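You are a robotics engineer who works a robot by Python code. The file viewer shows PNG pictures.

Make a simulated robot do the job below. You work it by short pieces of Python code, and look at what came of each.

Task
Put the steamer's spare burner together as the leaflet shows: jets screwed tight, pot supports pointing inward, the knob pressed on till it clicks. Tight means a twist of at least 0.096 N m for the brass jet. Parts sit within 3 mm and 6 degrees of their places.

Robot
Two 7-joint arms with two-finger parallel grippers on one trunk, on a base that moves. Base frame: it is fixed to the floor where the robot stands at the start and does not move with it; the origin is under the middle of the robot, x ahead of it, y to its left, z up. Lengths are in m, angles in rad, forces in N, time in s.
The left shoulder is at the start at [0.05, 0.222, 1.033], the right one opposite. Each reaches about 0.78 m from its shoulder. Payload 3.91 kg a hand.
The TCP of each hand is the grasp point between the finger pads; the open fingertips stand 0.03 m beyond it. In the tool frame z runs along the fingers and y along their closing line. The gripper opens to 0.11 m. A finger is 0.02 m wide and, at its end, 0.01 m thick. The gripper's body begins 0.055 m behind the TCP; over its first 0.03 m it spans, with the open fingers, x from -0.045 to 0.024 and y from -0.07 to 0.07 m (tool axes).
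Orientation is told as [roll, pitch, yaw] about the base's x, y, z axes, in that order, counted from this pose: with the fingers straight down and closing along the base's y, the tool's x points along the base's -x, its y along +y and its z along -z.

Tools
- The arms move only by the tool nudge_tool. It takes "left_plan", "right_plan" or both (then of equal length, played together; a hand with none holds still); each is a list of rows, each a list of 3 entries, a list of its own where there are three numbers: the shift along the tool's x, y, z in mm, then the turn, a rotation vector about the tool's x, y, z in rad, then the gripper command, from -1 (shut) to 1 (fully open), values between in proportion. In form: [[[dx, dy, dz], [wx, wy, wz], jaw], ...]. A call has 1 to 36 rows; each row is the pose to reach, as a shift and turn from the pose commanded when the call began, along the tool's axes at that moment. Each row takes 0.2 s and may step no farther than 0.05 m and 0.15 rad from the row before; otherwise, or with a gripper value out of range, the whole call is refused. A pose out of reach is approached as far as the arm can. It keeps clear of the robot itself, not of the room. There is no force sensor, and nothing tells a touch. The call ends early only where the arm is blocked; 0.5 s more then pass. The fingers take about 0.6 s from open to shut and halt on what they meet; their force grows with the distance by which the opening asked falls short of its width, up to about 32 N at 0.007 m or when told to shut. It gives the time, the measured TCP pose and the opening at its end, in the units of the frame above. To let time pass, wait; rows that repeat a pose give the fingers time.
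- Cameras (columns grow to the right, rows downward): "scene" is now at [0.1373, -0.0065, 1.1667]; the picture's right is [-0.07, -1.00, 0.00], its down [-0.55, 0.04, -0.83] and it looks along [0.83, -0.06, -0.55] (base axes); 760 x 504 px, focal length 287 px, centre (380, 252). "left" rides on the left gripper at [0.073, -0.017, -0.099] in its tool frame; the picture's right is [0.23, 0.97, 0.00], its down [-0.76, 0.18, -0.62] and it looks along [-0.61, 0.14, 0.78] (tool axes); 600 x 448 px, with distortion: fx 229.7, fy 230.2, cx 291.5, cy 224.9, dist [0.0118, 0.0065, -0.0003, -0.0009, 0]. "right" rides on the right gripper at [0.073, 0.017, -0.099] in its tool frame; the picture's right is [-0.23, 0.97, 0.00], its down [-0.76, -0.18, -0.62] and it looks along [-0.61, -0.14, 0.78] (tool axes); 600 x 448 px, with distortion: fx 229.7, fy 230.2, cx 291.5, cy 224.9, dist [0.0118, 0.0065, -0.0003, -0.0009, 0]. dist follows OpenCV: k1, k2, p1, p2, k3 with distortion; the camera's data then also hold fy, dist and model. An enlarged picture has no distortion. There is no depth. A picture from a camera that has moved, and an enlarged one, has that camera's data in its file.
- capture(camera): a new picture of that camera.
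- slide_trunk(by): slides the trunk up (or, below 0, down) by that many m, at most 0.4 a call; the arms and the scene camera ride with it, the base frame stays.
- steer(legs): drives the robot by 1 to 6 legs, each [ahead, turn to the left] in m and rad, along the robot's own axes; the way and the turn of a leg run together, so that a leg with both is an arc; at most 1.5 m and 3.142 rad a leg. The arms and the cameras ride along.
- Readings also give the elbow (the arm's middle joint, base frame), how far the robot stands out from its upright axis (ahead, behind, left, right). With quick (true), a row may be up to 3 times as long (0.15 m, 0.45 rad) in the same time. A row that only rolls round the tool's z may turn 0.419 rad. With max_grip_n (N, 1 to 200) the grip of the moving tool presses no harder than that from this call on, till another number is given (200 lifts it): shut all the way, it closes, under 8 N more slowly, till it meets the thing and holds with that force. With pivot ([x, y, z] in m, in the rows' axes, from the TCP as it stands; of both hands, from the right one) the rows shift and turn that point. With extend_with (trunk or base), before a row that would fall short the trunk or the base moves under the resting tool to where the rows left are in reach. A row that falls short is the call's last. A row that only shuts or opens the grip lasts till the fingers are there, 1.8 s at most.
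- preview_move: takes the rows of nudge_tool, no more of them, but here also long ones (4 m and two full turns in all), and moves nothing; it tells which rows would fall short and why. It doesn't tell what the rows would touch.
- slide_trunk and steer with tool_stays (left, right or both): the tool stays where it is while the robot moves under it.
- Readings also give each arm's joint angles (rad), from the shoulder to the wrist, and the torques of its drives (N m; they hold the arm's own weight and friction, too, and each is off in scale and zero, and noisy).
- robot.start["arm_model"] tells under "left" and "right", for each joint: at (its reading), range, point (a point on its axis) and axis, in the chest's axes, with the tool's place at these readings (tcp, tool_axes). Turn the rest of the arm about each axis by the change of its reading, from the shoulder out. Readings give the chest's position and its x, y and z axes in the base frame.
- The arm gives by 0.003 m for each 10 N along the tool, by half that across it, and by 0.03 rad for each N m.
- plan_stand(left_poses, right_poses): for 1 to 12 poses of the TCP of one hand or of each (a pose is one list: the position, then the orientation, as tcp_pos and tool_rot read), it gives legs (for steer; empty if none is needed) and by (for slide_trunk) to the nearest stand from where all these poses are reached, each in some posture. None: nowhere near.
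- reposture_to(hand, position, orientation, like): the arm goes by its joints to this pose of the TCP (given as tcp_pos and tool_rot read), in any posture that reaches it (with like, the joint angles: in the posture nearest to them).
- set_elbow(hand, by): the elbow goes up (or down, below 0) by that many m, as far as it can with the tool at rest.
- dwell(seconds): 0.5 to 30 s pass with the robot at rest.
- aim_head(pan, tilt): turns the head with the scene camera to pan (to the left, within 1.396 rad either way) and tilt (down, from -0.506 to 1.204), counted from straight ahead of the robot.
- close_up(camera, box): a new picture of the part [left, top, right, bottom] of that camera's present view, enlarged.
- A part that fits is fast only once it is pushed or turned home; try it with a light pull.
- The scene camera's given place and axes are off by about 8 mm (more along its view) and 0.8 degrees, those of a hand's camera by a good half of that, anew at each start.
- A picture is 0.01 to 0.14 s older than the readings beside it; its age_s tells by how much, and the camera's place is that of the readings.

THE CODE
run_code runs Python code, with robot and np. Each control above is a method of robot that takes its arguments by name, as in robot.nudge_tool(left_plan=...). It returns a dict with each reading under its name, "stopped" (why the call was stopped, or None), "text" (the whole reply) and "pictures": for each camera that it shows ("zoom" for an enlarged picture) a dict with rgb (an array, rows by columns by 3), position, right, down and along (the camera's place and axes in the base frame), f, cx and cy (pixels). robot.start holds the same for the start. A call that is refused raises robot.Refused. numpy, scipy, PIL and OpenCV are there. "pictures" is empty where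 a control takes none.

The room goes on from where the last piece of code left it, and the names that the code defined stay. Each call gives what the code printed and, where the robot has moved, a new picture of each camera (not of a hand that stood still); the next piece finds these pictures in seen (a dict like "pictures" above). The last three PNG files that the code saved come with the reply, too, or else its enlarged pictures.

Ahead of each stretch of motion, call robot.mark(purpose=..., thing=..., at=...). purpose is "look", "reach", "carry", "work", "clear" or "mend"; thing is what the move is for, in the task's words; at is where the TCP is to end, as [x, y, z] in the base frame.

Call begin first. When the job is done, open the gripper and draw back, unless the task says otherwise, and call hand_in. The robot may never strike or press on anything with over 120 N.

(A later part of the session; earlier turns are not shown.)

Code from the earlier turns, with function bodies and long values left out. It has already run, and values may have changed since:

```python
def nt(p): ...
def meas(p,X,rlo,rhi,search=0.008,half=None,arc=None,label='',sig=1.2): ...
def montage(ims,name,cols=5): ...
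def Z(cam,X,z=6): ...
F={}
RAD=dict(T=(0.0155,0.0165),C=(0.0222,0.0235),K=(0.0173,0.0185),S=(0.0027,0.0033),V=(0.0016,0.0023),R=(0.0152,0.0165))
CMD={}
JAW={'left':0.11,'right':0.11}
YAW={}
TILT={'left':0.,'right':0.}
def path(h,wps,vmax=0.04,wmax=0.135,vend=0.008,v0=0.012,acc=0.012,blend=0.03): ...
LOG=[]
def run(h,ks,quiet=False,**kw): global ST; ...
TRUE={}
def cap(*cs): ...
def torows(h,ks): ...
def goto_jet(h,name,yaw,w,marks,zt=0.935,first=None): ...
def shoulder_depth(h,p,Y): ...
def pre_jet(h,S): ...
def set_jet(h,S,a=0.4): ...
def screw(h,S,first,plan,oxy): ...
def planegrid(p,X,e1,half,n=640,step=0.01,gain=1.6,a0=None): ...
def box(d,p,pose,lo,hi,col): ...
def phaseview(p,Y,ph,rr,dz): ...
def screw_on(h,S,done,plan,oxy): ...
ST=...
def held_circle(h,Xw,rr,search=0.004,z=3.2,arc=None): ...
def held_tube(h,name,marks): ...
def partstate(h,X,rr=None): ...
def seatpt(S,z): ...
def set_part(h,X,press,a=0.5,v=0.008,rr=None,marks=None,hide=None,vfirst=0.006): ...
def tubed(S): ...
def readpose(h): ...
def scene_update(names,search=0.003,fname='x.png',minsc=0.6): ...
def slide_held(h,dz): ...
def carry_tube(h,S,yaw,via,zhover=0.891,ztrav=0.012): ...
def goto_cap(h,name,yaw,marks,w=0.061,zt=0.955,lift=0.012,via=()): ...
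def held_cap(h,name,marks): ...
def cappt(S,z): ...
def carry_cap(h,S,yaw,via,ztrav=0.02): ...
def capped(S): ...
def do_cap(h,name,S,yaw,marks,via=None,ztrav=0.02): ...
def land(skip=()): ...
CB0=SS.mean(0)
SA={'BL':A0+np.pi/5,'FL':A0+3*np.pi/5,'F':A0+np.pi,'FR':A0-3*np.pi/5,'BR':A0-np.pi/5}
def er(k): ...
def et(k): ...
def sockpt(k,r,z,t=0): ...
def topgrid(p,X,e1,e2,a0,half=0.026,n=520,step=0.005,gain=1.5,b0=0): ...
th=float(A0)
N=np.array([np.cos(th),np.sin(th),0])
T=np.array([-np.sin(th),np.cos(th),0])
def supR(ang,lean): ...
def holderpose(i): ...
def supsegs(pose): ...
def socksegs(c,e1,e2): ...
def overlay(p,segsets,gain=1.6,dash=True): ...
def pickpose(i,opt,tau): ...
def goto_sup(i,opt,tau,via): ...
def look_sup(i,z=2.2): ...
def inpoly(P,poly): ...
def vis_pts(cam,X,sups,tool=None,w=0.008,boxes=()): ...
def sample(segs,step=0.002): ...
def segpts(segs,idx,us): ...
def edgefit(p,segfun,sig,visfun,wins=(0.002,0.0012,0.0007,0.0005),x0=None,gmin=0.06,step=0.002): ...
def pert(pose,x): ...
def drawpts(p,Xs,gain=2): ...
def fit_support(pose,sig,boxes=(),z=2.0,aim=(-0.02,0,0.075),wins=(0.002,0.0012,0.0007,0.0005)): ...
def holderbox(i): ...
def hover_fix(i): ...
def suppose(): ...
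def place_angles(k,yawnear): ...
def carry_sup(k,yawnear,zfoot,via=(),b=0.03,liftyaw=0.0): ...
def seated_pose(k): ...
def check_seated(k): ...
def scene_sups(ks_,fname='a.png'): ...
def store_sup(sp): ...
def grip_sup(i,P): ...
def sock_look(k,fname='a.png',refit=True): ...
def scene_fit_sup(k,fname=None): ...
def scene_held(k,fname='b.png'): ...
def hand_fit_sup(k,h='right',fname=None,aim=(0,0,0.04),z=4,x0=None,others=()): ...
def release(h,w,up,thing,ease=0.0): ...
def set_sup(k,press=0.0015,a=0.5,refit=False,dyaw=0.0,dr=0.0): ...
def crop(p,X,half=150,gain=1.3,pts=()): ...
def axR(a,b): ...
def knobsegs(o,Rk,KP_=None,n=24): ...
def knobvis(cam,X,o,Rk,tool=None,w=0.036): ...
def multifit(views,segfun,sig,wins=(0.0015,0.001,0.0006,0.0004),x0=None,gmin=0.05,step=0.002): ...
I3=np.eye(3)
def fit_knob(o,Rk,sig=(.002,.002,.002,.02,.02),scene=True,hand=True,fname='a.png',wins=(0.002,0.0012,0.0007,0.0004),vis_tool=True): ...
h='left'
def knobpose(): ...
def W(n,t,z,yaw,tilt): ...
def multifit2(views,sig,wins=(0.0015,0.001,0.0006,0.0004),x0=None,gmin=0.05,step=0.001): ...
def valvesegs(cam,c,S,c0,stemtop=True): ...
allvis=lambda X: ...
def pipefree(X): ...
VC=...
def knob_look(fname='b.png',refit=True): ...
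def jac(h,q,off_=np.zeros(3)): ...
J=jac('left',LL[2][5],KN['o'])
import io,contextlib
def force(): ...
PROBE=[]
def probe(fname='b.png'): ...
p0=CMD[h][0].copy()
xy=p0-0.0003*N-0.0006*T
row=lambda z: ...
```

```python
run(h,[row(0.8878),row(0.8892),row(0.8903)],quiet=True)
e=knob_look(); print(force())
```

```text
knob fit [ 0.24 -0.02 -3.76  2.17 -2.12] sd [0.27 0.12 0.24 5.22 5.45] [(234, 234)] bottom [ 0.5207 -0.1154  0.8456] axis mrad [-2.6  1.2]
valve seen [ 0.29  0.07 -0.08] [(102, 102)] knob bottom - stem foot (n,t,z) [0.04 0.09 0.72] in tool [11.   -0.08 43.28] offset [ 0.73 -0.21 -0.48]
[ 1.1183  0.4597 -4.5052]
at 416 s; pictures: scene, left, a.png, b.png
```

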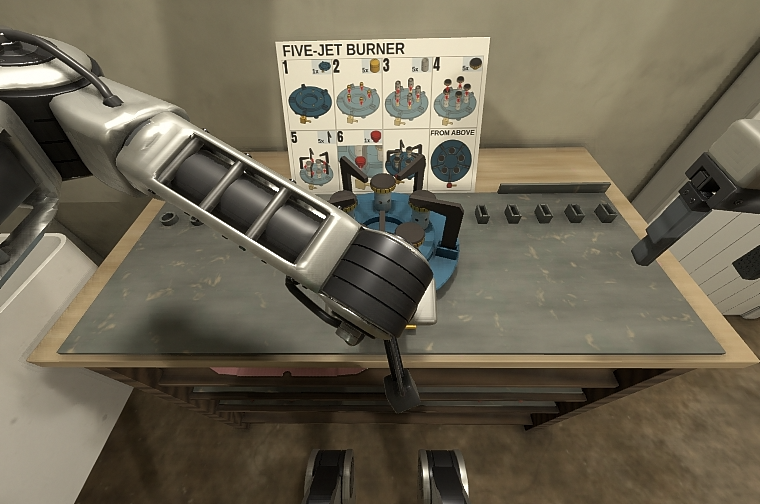

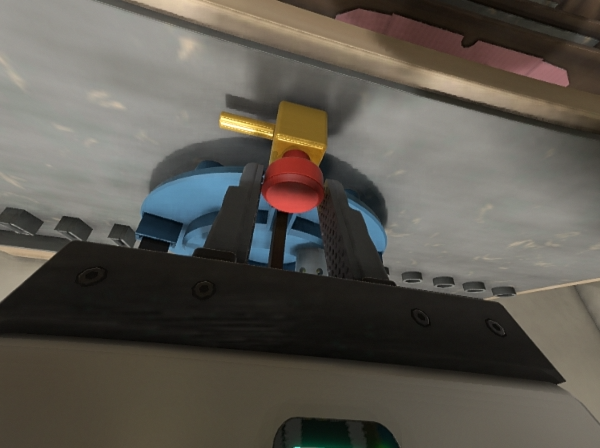

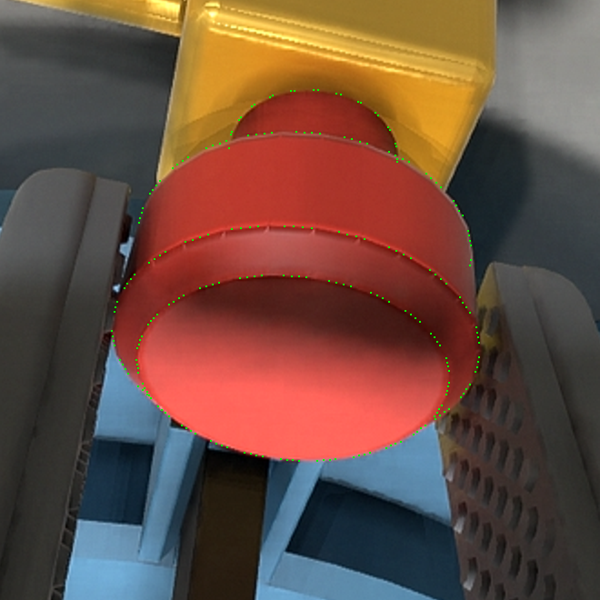

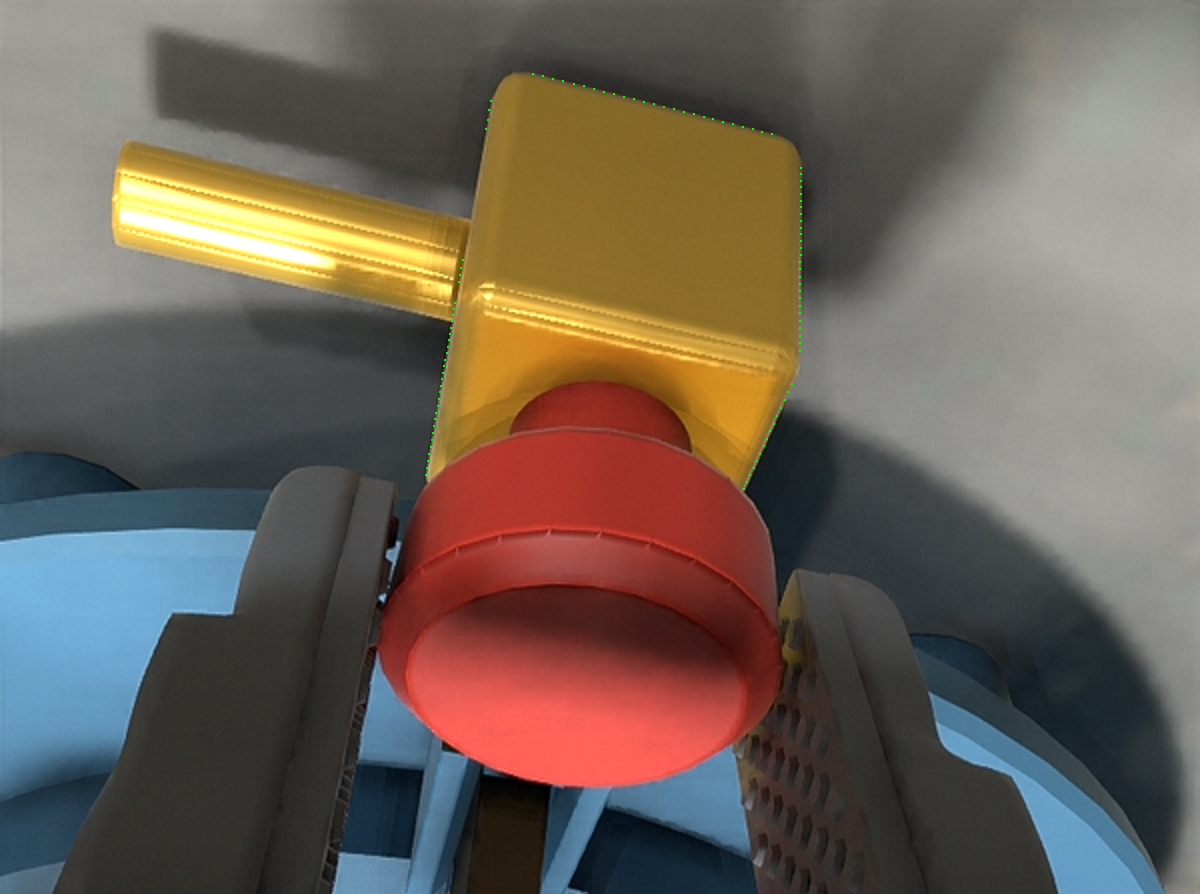

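```python
h='left'; p0=CMD[h][0].copy(); park=0.50*N+0.10*T+[0,0,1.03]
ks=[np.array([*p0,YAW[h],TILT[h],0.055])]
keep=JAW[h]; JAW[h]=0.055
ks+=path(h,[dict(p=p0+[0,0,0.07],v=0.025,b=0.03),dict(p=0.495*N-0.09*T+[0,0,1.02],tilt=-0.15,w=0.07,b=0.05),dict(p=park,tilt=-0.1,w=0.08)],vend=0.008,v0=0.006); JAW[h]=keep
print(np.round([[*nt(k_[:3]),k_[4]] for k_ in ks],3).tolist())
r=robot.preview_move(left_plan=torows(h,ks)); print(len(ks),r['text']); assert 'every row is in reach' in r['text']
robot.mark(purpose='clear',thing='knob',at=list(park))
run(h,ks,max_grip_n=200)
cap('scene')
p=Z('scene',np.array([*CB0[:2],0.88])-0.02*N,z=2.6); drawpts(p,[],gain=1.3).save('b.png')
ko3,kR3=fit_knob(VC+[0,0,0.0007],I3,sig=(.0003,.0003,.003,.02,.02),hand=False,vis_tool=False); print(np.round(nt(ko3-VC)*1000,2))
```

```text
[[0.481, -0.213, 0.89, -0.4], [0.481, -0.213, 0.901, -0.4], [0.481, -0.213, 0.923, -0.4], [0.481, -0.211, 0.948, -0.394], [0.484, -0.19, 0.972, -0.352], [0.487, -0.156, 0.988, -0.283], [0.491, -0.121, 1.004, -0.215], [0.494, -0.085, 1.016, -0.166], [0.496, -0.048, 1.022, -0.139], [0.497, -0.01, 1.024, -0.129], [0.498, 0.029, 1.026, -0.119], [0.499, 0.063, 1.028, -0.11], [0.5, 0.087, 1.029, -0.103], [0.5, 0.1, 1.03, -0.1]]
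14 every row is in reach
t=419.7 rows=14 cmd=[ 0.4712  0.1948  1.03    0.19   -0.1     0.08  ] err mm=[1.1 0.3 0.1] mrad=[-4.  0. -4.] w=0.0794
   q=[1.784, 1.421, -1.438, 2.238, -1.4, 1.747, -2.321] tau=[6.46, -1.49, 4.84, -0.95, 0.06, -0.2, -0.06]
knob fit [ 0.01  0.02  0.4  -5.38 15.55] sd [0.26 0.09 0.53 9.32 7.93] [(210, 239)] bottom [ 0.52   -0.1157  0.8461] axis mrad [15.6  5.4]
[-0.41 -0.04  1.1 ]
at 420 s; pictures: scene, left, b.png, a.png
```

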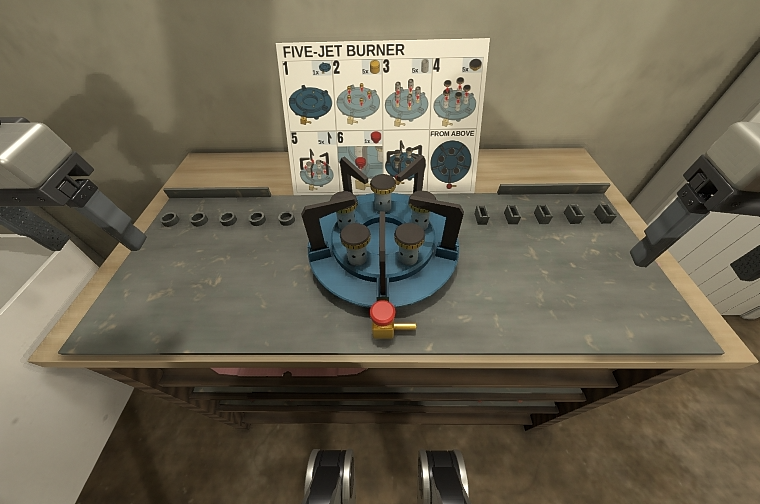

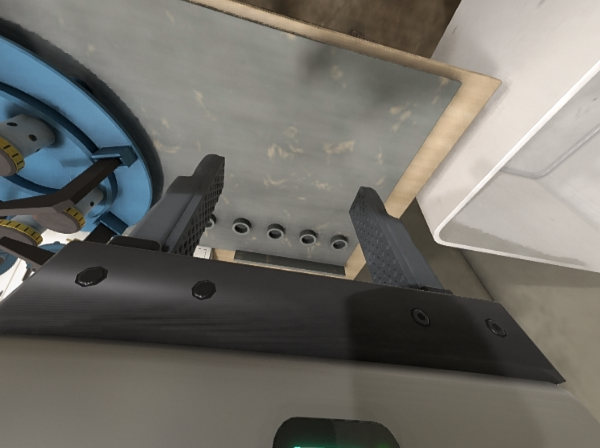

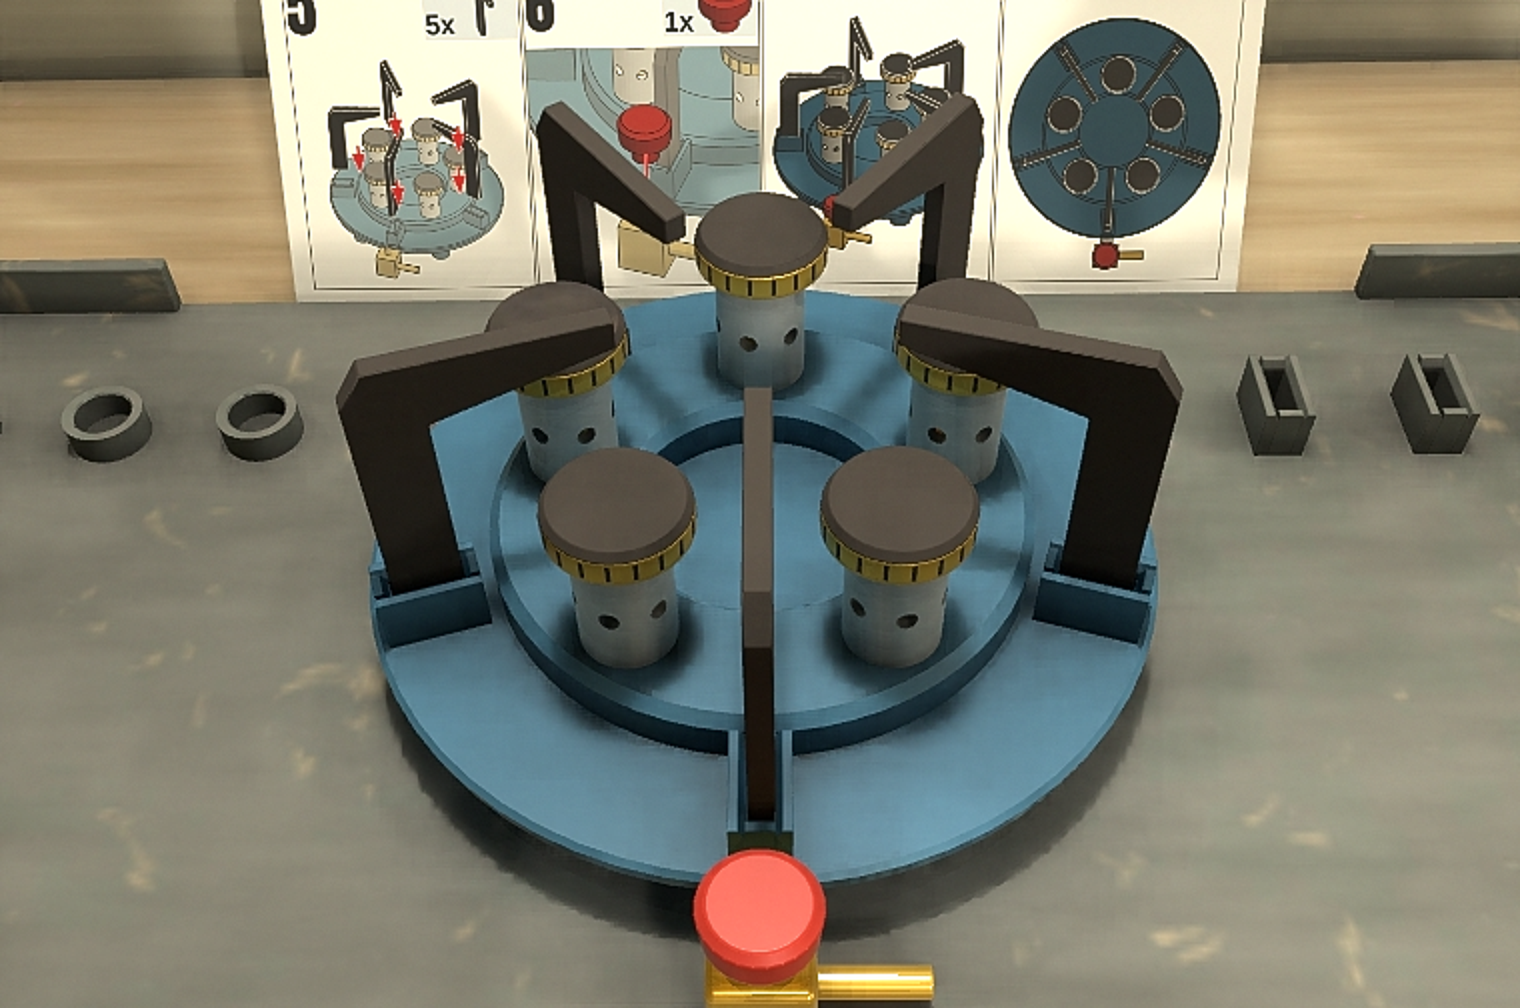

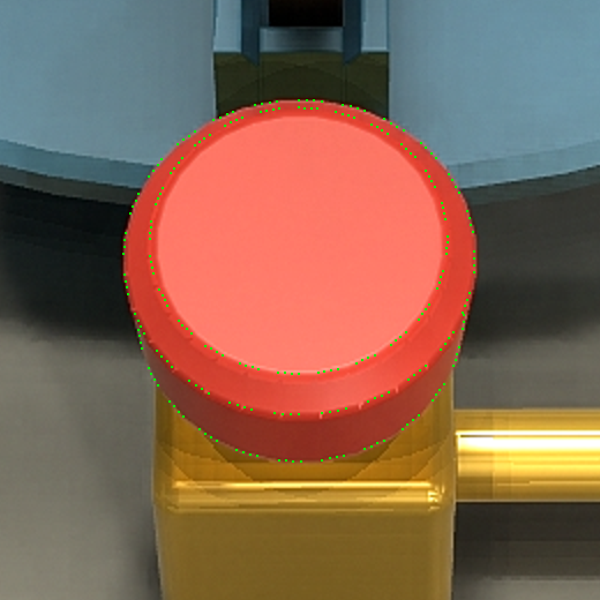

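```python
cap('scene')
for k in SA: scene_fit_sup(k)
print([k for k in F if k.startswith('CS')])
for k in [k for k in F if k.startswith('CS')]:
    p=Z('scene',F[k]); Y,r_,sc,im=meas(p,F[k],*RAD['C'],search=0.003,label=k,half=0.032); d=Y[:2]-np.array(CB0[:2])
    print(k,'moved mm',np.round((Y-F[k])[:2]*1000,2),'radius on burner',round(np.linalg.norm(d)*1000,1),'angle',round(np.degrees(np.arctan2(d[1],d[0])-th),1),'score',round(sc,2))
z=robot.close_up(camera='scene',box=[270,35,500,200])['pictures']['zoom']; drawpts(z,[],gain=1.0).save('a.png')
```

```text
BL support fit [ -1.25  -0.68  -0.94  -3.81 -33.2    3.21] sd [0.66 0.34 0.51 3.46 4.9  3.02] {'n': 218, 'N': 235, 'med': 0.11}
socket [-0.07  0.11 -0.33] [0.7  0.34 0.6 ] 37 114
FL support fit [-1.52  0.16  0.6  -1.76 -7.6  -1.66] sd [0.1  0.46 0.41 4.72 2.33 4.62] {'n': 236, 'N': 239, 'med': 0.08}
socket [-0.26  0.05  0.13] [0.09 0.42 0.48] 122 122
F support fit [-0.37  0.48  0.67 -1.08  4.21 -0.41] sd [ 0.81  0.06  1.1   1.63 25.64  1.88] {'n': 242, 'N': 242, 'med': 0.06}
socket [-0.33  0.05 -0.09] [0.53 0.07 0.81] 133 134
FR support fit [-1.6  -0.26  0.81  1.88 -8.95  4.05] sd [0.09 0.46 0.41 4.73 2.27 4.45] {'n': 261, 'N': 261, 'med': 0.09}
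socket [-0.19 -0.08  0.16] [0.09 0.42 0.48] 120 120
BR support fit [-0.63  0.52  0.22  4.79 -8.65 -4.94] sd [0.65 0.35 0.51 3.37 4.46 3.24] {'n': 214, 'N': 235, 'med': 0.15}
socket [0.78 0.07 1.01] [0.66 0.34 0.58] 35 113
['CS0', 'CS1', 'CS2', 'CS4', 'CS3']
CS0 moved mm [ 0.02 -0.13] radius on burner 70.1 angle -0.6 score 1.05
CS1 moved mm [-0.17 -0.19] radius on burner 69.6 angle 71.5 score 0.68
CS2 moved mm [-0.01 -0.1 ] radius on burner 69.5 angle 143.6 score 0.91
CS4 moved mm [ 2.2  -0.22] radius on burner 71.8 angle -70.8 score 0.65
CS3 moved mm [0.46 0.38] radius on burner 69.8 angle -143.9 score 0.9
at 420 s; pictures: a.png
```

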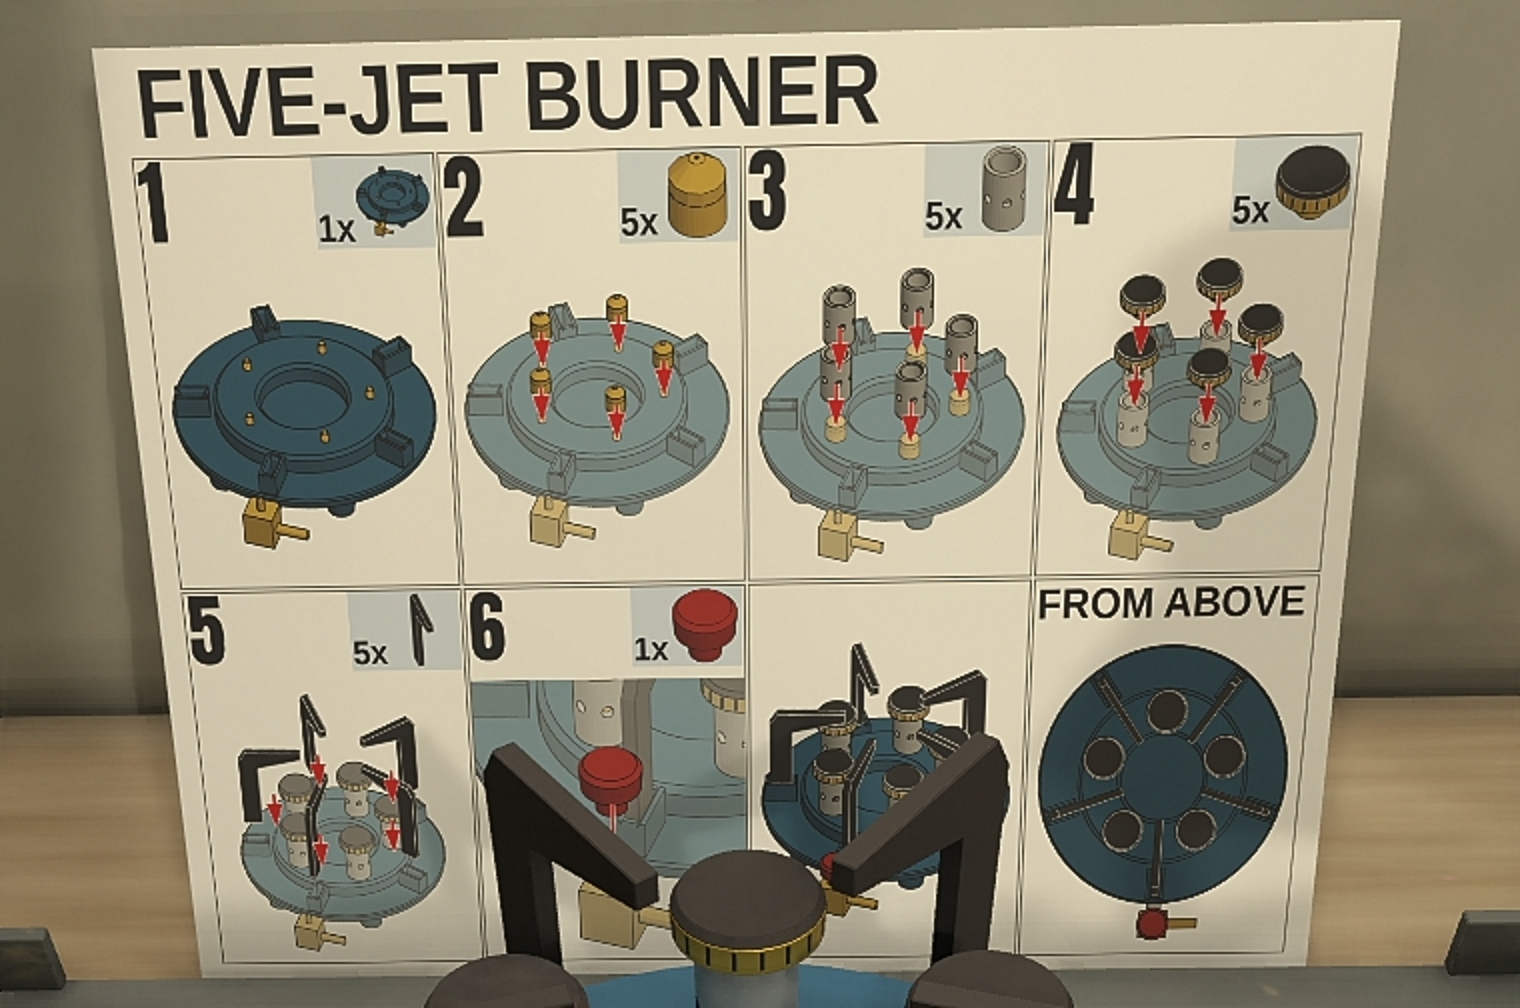

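```python
ims=[]
a=np.linspace(0,2*np.pi,72)
for k in ['CS4','CS1','CS3']:
    C=F[k]+0.0228*np.stack([np.cos(a),np.sin(a),0*a],1); p=Z('scene',F[k]); ims.append(crop(p,F[k]-[0,0,0.008],240,gain=1.6,pts=[(C,(0,255,0))]))
    print(k,np.round(nt(F[k]-np.array([*CB0[:2],0]))*1000,1))
montage(ims,'a.png',cols=3)
```

```text
CS4 [ 21.5 -67.1 918.5]
CS1 [ 22.3  66.2 918.5]
CS3 [-57.  -41.4 918.5]
at 420 s; pictures: a.png
```

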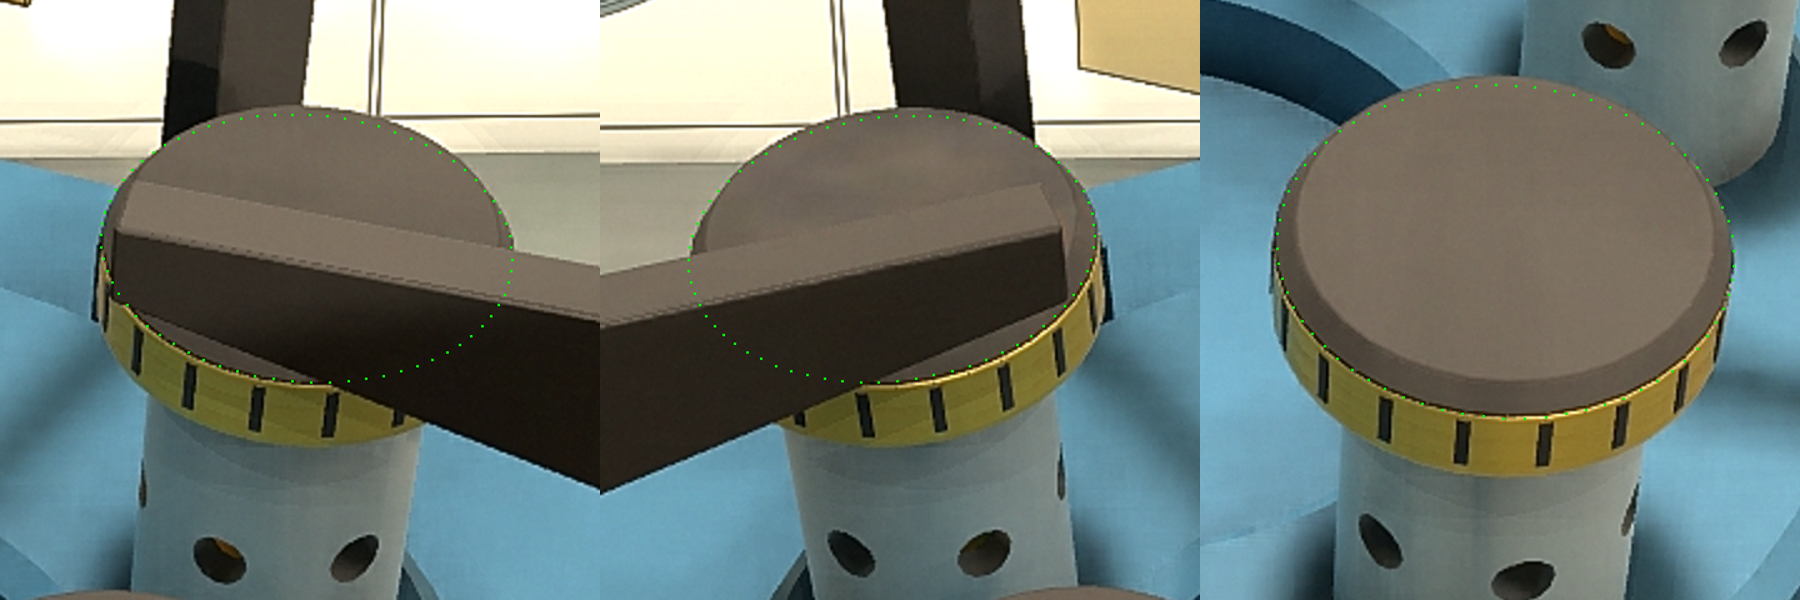

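Request:
hand_in()

```text
Handed in.
```

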